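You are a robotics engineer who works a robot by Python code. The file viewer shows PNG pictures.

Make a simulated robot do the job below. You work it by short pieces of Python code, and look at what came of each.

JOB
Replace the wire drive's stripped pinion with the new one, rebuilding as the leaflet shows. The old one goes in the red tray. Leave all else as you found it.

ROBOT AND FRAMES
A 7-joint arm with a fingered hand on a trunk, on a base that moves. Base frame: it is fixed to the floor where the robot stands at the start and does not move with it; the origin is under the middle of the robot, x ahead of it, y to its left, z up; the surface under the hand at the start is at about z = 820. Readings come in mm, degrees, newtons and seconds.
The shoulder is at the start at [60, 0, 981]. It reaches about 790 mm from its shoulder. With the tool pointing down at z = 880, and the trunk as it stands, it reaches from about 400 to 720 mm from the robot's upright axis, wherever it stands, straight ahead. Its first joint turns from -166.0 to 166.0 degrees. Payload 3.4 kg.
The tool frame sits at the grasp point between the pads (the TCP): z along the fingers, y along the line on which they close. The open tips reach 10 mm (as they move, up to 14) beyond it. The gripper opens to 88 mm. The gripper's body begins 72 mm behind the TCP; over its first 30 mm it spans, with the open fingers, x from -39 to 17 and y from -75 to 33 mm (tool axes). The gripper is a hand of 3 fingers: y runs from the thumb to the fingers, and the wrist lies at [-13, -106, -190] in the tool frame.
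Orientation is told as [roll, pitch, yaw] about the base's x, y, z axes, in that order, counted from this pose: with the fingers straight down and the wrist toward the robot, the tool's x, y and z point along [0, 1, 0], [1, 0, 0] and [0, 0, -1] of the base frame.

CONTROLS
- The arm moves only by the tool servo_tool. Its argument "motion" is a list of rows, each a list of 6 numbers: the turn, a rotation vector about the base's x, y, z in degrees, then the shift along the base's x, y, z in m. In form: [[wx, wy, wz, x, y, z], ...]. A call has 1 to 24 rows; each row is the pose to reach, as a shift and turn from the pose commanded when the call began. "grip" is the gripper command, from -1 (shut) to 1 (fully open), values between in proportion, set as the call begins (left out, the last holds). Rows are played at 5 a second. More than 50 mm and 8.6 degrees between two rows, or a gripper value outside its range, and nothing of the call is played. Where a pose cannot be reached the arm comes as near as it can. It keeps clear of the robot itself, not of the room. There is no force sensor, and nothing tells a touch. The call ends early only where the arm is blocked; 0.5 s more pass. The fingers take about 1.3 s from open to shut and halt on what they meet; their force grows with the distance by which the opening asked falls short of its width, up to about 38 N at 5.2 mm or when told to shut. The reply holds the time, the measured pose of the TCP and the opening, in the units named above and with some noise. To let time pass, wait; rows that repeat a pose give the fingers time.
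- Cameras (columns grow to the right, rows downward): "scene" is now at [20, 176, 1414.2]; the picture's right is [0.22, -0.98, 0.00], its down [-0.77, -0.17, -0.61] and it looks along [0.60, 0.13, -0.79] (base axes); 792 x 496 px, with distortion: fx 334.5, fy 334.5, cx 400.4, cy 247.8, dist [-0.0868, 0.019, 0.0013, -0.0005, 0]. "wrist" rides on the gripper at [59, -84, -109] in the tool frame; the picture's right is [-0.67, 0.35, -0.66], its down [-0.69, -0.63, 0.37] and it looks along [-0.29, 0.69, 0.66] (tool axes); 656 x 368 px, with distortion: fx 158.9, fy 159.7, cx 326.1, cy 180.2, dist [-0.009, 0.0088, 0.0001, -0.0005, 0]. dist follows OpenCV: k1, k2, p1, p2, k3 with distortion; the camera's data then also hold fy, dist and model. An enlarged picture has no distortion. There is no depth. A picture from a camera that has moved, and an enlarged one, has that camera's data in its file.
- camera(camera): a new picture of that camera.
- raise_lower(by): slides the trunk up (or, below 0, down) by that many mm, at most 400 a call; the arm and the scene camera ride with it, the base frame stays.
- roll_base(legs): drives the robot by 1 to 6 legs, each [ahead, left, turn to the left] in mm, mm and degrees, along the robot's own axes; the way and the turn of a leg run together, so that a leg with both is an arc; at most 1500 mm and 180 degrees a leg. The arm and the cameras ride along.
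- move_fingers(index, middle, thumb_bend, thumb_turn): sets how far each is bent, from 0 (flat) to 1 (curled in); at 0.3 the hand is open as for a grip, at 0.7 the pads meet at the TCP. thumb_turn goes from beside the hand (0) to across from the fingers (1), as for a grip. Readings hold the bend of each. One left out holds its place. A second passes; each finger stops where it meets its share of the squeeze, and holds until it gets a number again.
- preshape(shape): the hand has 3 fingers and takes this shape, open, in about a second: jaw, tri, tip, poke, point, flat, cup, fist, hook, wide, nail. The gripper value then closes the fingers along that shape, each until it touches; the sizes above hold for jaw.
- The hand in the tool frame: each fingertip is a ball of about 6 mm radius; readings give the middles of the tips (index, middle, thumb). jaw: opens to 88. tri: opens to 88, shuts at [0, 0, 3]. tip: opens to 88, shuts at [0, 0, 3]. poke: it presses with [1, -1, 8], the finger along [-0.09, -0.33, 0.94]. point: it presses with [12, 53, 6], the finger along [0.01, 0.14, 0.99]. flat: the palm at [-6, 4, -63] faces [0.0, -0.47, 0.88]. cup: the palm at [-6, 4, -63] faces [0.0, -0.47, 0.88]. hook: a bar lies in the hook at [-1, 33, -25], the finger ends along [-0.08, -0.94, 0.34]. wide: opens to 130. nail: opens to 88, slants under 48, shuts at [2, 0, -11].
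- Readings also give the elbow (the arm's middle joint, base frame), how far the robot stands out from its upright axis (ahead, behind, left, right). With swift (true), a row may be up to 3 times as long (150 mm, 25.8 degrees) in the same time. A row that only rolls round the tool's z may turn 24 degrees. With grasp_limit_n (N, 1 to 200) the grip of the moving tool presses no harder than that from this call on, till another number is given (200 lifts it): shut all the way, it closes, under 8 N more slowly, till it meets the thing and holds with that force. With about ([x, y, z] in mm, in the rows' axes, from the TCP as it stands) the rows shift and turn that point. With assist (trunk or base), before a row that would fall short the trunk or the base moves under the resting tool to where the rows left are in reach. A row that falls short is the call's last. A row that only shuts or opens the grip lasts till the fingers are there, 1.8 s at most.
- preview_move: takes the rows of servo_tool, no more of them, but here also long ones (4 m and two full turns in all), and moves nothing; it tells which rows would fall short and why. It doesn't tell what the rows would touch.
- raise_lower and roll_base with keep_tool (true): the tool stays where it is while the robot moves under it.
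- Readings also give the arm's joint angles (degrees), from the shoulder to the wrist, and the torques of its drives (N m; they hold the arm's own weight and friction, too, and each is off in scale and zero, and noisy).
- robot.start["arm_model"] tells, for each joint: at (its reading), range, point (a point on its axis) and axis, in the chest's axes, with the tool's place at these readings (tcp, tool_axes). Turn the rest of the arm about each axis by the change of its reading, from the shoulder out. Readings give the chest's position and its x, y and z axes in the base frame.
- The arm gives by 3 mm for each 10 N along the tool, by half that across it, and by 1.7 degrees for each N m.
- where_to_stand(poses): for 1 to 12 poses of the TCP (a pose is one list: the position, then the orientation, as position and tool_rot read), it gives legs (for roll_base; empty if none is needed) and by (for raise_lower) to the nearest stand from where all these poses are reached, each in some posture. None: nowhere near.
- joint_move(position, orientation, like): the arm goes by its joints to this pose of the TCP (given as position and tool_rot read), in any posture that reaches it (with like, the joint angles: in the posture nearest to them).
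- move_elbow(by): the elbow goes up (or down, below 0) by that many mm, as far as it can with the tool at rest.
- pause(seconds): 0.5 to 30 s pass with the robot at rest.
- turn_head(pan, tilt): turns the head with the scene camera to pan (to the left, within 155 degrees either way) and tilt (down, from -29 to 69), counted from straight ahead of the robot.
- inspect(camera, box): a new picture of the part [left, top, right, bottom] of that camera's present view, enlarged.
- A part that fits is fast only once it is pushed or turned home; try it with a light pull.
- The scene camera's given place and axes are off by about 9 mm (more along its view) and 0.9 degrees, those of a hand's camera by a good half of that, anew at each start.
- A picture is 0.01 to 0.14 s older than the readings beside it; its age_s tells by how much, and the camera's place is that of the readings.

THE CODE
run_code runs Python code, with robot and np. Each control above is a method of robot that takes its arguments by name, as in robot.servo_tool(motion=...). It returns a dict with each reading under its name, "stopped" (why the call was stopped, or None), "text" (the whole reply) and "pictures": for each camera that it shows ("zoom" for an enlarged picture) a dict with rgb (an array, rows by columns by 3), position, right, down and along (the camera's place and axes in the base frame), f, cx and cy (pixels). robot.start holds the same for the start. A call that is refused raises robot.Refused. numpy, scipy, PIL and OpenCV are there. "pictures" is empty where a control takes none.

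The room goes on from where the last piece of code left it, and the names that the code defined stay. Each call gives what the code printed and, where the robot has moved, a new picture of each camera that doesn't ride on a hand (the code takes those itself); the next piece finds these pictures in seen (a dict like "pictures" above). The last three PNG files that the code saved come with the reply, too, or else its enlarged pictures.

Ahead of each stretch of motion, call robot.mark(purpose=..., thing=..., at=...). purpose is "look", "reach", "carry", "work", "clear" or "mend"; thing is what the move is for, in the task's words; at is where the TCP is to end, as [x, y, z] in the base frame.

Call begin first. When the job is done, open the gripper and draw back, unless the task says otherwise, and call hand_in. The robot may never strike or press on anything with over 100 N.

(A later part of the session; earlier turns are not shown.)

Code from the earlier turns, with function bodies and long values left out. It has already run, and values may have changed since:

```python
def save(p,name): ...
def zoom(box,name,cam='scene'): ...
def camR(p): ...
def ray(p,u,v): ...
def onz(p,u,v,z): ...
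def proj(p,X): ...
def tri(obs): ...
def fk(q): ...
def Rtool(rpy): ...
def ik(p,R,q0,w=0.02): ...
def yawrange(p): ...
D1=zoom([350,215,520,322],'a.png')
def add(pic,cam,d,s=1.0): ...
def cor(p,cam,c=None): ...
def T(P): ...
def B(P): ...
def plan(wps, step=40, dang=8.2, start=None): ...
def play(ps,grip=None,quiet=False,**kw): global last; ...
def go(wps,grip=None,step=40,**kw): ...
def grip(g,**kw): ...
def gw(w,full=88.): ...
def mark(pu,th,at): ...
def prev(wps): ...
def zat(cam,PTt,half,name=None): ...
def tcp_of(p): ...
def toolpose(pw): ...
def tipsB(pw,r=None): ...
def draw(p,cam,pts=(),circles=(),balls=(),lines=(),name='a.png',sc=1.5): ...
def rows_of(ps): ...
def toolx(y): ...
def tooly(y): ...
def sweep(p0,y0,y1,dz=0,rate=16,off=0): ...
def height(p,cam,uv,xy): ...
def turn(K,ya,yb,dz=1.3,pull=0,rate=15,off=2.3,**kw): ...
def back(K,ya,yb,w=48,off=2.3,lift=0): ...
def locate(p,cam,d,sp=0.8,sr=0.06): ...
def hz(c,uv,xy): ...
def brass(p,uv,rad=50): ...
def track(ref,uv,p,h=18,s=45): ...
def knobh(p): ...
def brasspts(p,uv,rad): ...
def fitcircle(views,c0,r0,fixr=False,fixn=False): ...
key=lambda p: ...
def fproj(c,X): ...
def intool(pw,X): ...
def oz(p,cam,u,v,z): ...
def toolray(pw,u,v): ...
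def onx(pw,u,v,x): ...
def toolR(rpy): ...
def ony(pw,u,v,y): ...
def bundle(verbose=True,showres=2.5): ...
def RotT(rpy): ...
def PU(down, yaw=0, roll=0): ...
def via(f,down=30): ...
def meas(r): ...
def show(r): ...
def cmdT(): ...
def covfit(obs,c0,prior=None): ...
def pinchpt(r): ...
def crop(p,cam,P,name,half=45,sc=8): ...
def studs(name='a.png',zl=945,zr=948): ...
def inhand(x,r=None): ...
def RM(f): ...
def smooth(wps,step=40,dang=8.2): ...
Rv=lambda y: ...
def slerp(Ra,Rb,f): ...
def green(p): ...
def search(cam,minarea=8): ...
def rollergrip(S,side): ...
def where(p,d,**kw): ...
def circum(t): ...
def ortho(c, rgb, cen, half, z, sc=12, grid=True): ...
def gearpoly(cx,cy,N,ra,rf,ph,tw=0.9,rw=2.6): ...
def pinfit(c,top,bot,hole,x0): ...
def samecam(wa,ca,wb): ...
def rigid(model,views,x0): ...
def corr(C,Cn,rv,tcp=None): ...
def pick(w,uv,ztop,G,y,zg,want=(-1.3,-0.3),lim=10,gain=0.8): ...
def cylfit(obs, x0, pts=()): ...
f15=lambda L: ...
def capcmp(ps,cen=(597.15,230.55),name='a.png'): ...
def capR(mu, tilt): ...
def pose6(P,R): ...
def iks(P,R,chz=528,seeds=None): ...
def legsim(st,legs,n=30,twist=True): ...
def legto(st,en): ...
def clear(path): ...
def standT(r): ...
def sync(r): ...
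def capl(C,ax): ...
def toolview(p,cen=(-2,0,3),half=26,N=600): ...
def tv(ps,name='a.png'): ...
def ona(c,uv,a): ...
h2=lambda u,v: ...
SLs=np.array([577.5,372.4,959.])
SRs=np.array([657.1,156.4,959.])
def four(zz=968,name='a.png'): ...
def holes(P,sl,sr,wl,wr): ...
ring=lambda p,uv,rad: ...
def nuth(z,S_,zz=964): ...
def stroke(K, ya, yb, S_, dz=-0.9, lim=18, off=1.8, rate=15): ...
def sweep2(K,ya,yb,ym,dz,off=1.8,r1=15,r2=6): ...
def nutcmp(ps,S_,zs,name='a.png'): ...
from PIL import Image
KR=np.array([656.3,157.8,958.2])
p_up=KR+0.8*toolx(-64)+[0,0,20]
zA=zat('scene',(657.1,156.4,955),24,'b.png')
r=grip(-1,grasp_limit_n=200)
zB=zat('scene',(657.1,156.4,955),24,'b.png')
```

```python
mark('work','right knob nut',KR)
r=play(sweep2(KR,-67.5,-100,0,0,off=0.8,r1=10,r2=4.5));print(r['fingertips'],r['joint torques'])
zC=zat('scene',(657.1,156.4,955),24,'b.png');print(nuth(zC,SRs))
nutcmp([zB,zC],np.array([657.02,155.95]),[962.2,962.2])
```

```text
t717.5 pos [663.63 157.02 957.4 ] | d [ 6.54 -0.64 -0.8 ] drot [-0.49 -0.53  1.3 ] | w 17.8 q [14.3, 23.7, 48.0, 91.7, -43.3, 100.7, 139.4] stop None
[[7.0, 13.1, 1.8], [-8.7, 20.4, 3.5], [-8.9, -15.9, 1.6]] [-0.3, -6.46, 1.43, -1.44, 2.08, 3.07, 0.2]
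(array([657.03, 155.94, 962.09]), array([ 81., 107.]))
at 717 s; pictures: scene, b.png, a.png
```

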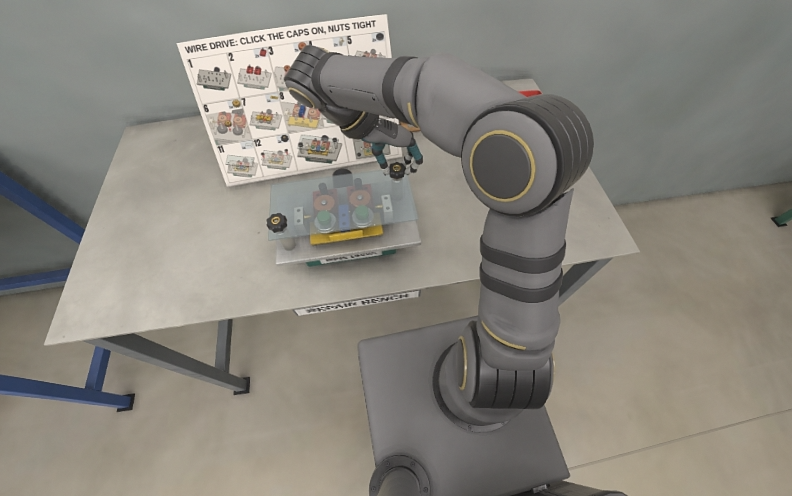

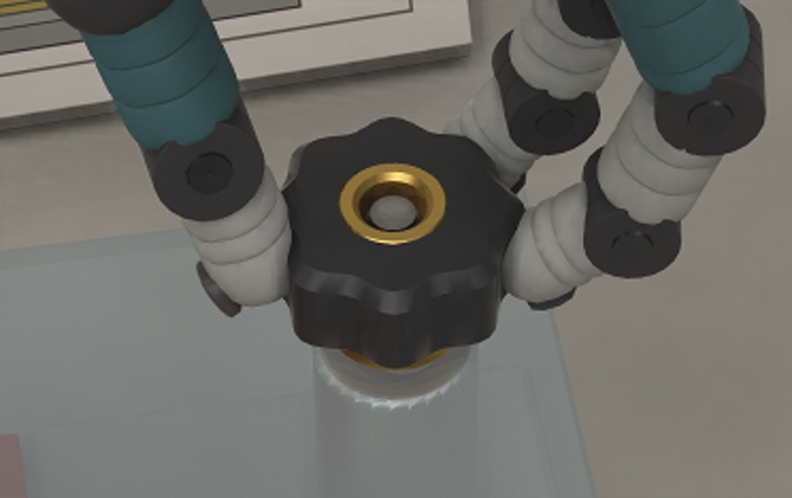

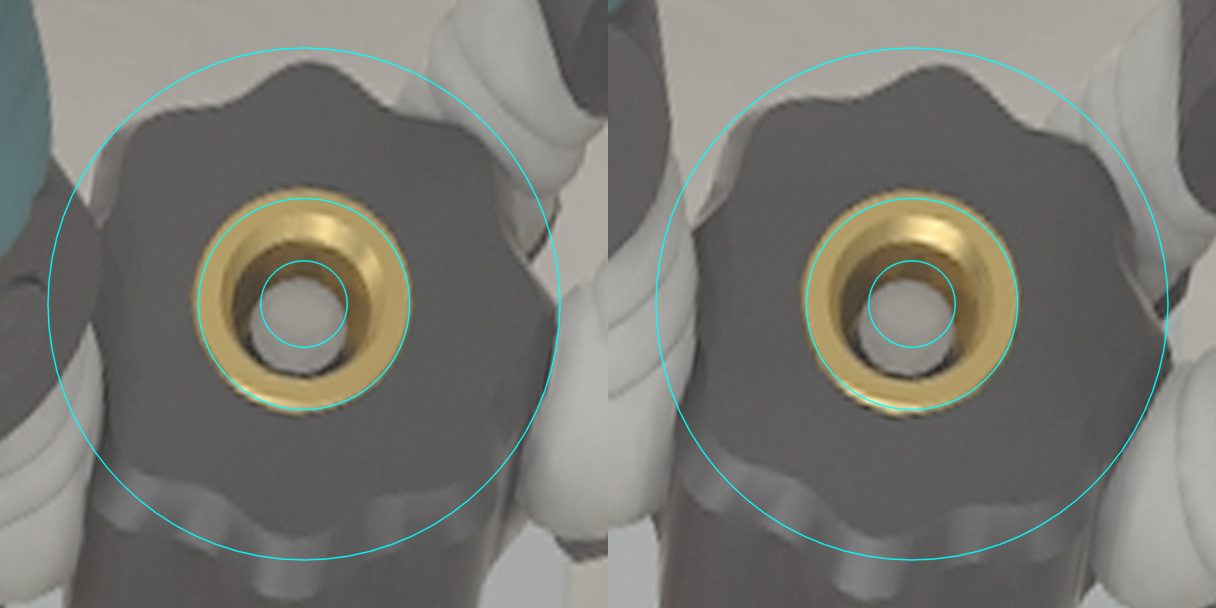

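```python
mark('clear','right knob nut',KR)
r=grip(gw(52))
zD=zat('scene',(657.1,156.4,955),24,'b.png');print(nuth(zD,SRs), r['joint torques'])
nutcmp([zB,zD],np.array([657.02,155.95]),[962.2,962.1])
print(type(D1), D1.keys() if hasattr(D1,'keys') else '')
```

```text
t719.0 pos [657.5  157.95 957.6 ] | d [ 0.42  0.29 -0.6 ] drot [-0.21 -0.06  0.1 ] | w 52.0 q [14.2, 23.7, 47.9, 92.0, -42.3, 101.2, 140.3] stop None
 tips [[5.2, 32.3, 3.1], [-8.3, 32.9, 3.4], [-0.6, -34.2, 1.9]] bend [0.46, 0.46, 0.47, 1.0]
(array([657.04, 155.98, 962.38]), array([ 81., 107.])) [0.1, -7.7, 1.79, -4.68, -0.33, 0.28, 0.1]
<class 'dict'> dict_keys(['position', 'right', 'down', 'along', 'f', 'cx', 'cy', 'age_s', 'rgb'])
at 719 s; pictures: scene, b.png, a.png
```

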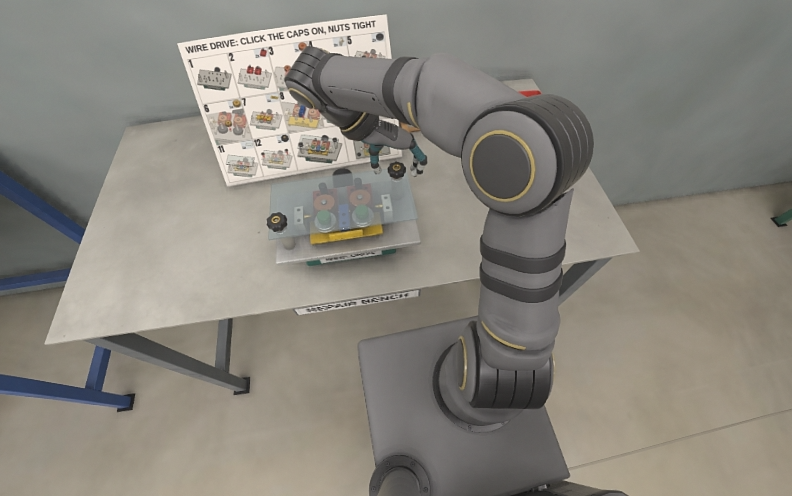

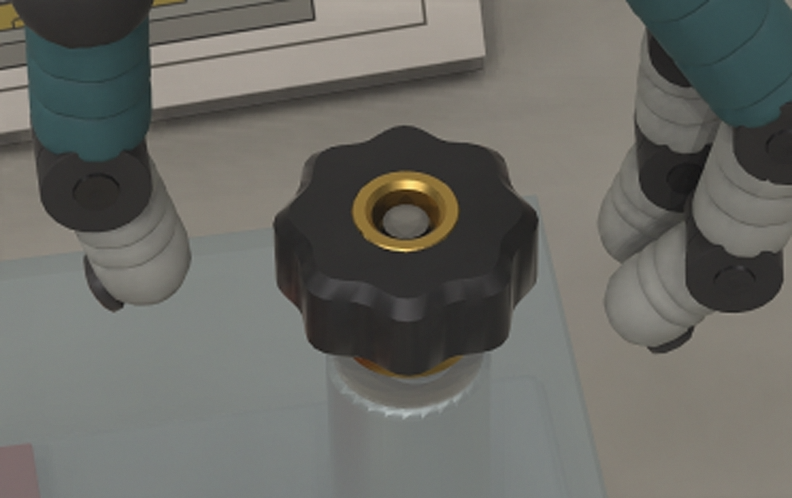

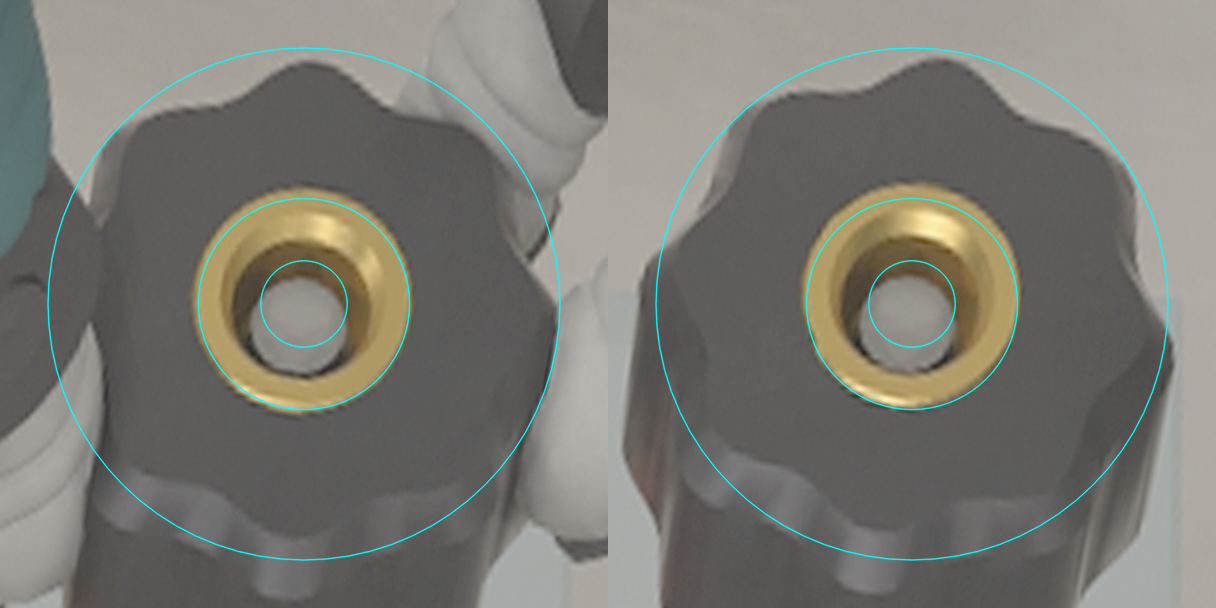

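```python
hs=[];hl=[]
for i in range(6):
    z_=zat('scene',(657.1,156.4,955),24,'x.jpg');hs.append(nuth(z_,SRs)[0])
    zl=zat('scene',(577.5,372.4,955),24,'x.jpg');hl.append(nuth(zl,SLs)[0])
print(np.round(hs,2),np.round(hl,2))
print(D1['position'],D1['f'],D1['rgb'].shape, z_['position'],z_['f'])
Image.fromarray(D1['rgb']).save('a.png')
Image.fromarray(np.hstack([zl['rgb'],z_['rgb']])).save('b.png')
```

```text
[[657.04 155.97 962.39]
 [657.04 155.98 962.38]
 [657.04 155.98 962.38]
 [657.04 155.98 962.39]
 [657.04 155.98 962.38]
 [657.04 155.98 962.39]] [[577.65 372.05 962.73]
 [577.65 372.05 962.74]
 [577.66 372.04 962.74]
 [577.65 372.05 962.73]
 [577.65 372.05 962.74]
 [577.65 372.05 962.74]]
[ 290.5  204.3 1414.2] 1536.0 (498, 792, 3) [ 269.   183.4 1402. ] 4742.0
at 719 s; pictures: a.png, b.png
```

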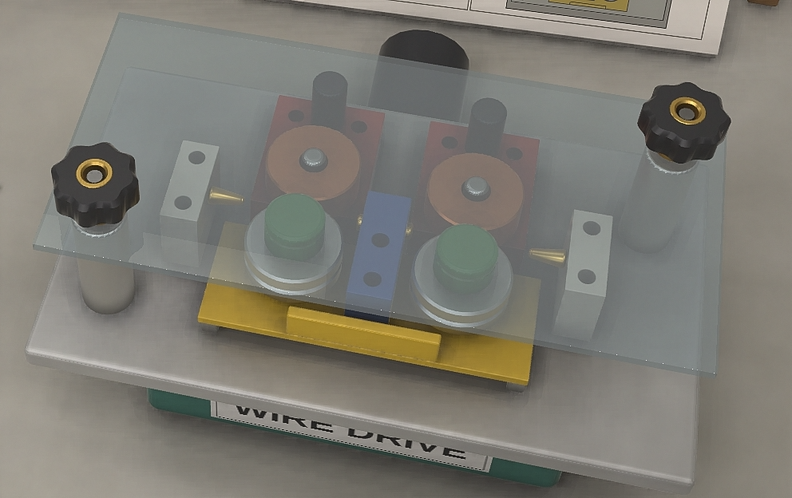

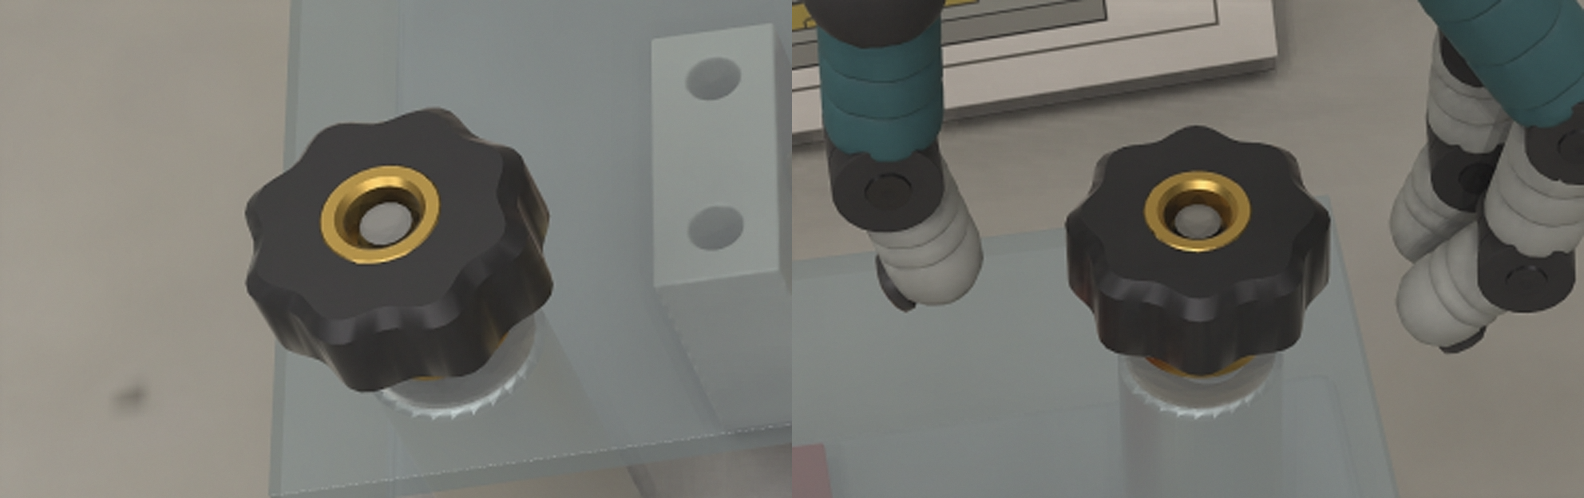

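```python
wps=[(np.array([657,157.8,985.]),-100,14),(np.array([650,140,1020.]),-85,30),(np.array([610,40,1045.]),-30,35)]
print(prev(wps))
mark('clear','wire drive',(610,40,1045))
r=go(wps,grip=1)
za=zat('scene',(617,264,915),112,'a.png')
zb=zat('scene',(945,-230,835),70,'b.png')
```

```text
every row is in reach
fingertips at the last pose, as now bent (base frame): [[637.0, -74.0, 1041.0], [629.0, -86.0, 1041.0], [583.0, -38.0, 1042.0]]
None
t721.8 pos [ 609.9    40.33 1046.3 ] | d [-0.1   0.33  1.3 ] drot [-0.2  -0.35 -0.1 ] | w 83.4 q [19.5, -28.4, 12.1, 122.3, -11.7, 51.8, 29.6] stop None
at 722 s; pictures: scene, a.png, b.png
```

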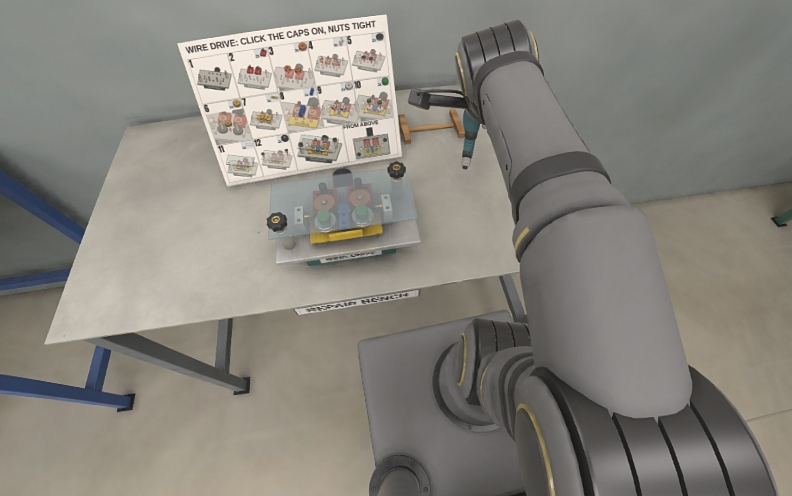

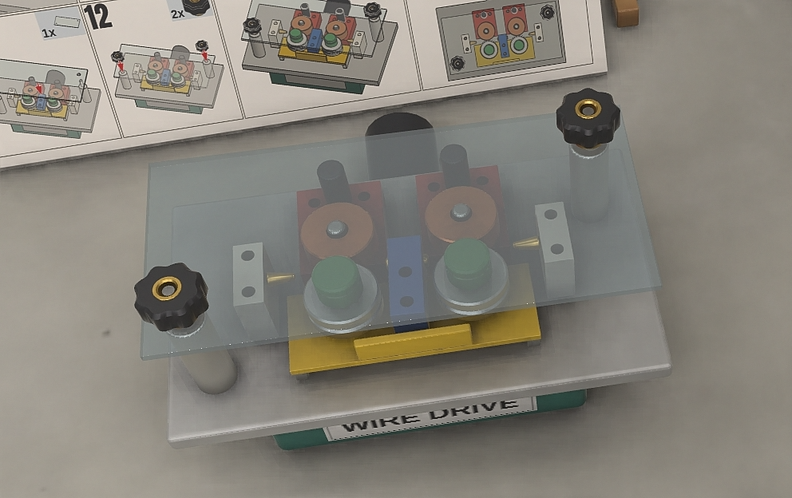

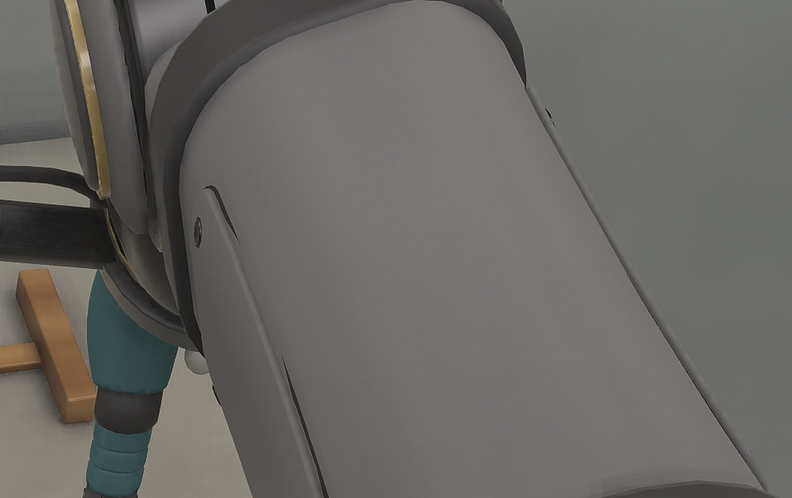

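```python
zw=zat('wrist',(945,-230,835),70,'a.png')
w=robot.camera(camera='wrist')
Image.fromarray(w['pictures']['wrist']['rgb']).resize((1312,736)).save('b.png')
Image.fromarray(robot.start['pictures']['scene']['rgb']).save('c.png')
```

```text
at 722 s; pictures: a.png, b.png, c.png
```

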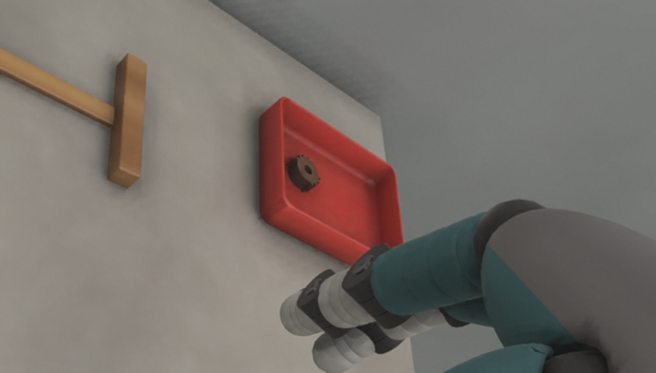

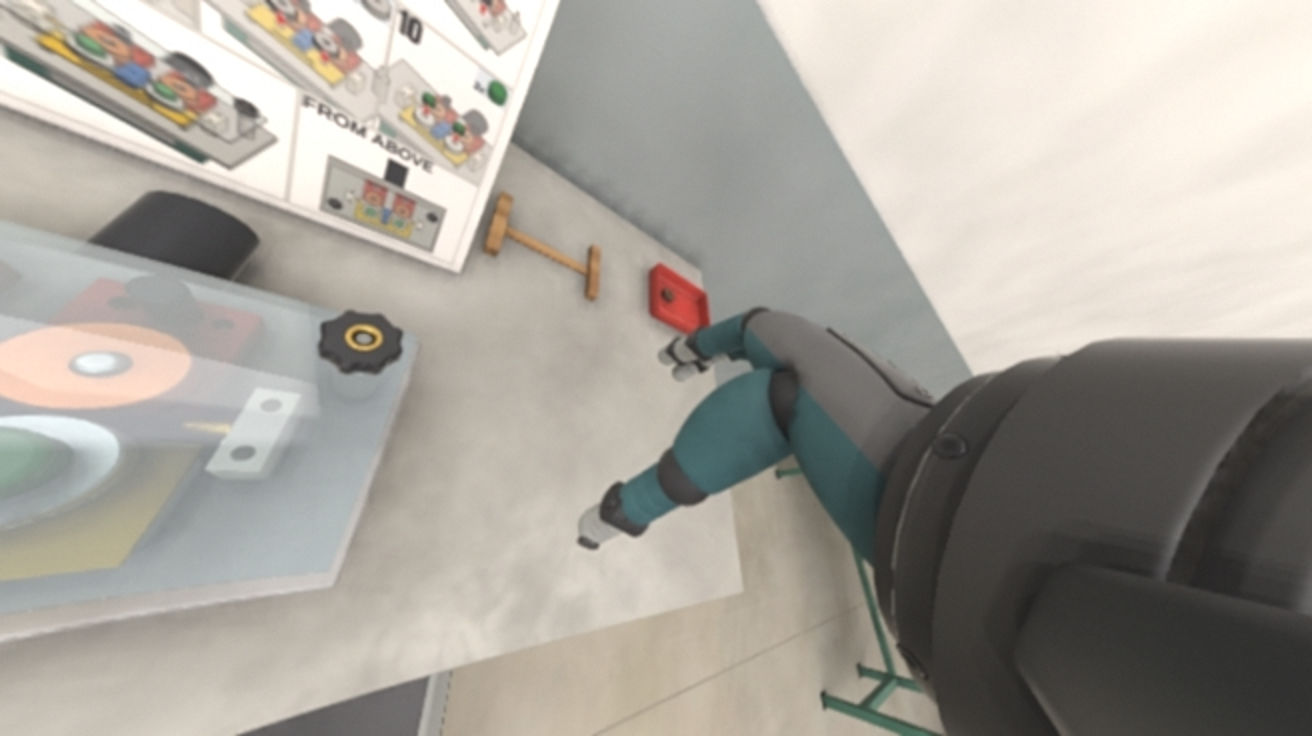

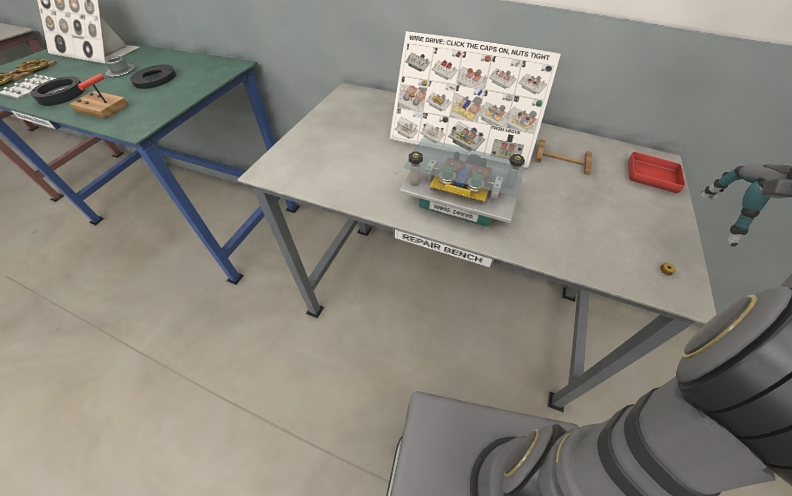

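Request:
hand_in()

```text
Handed in.
```

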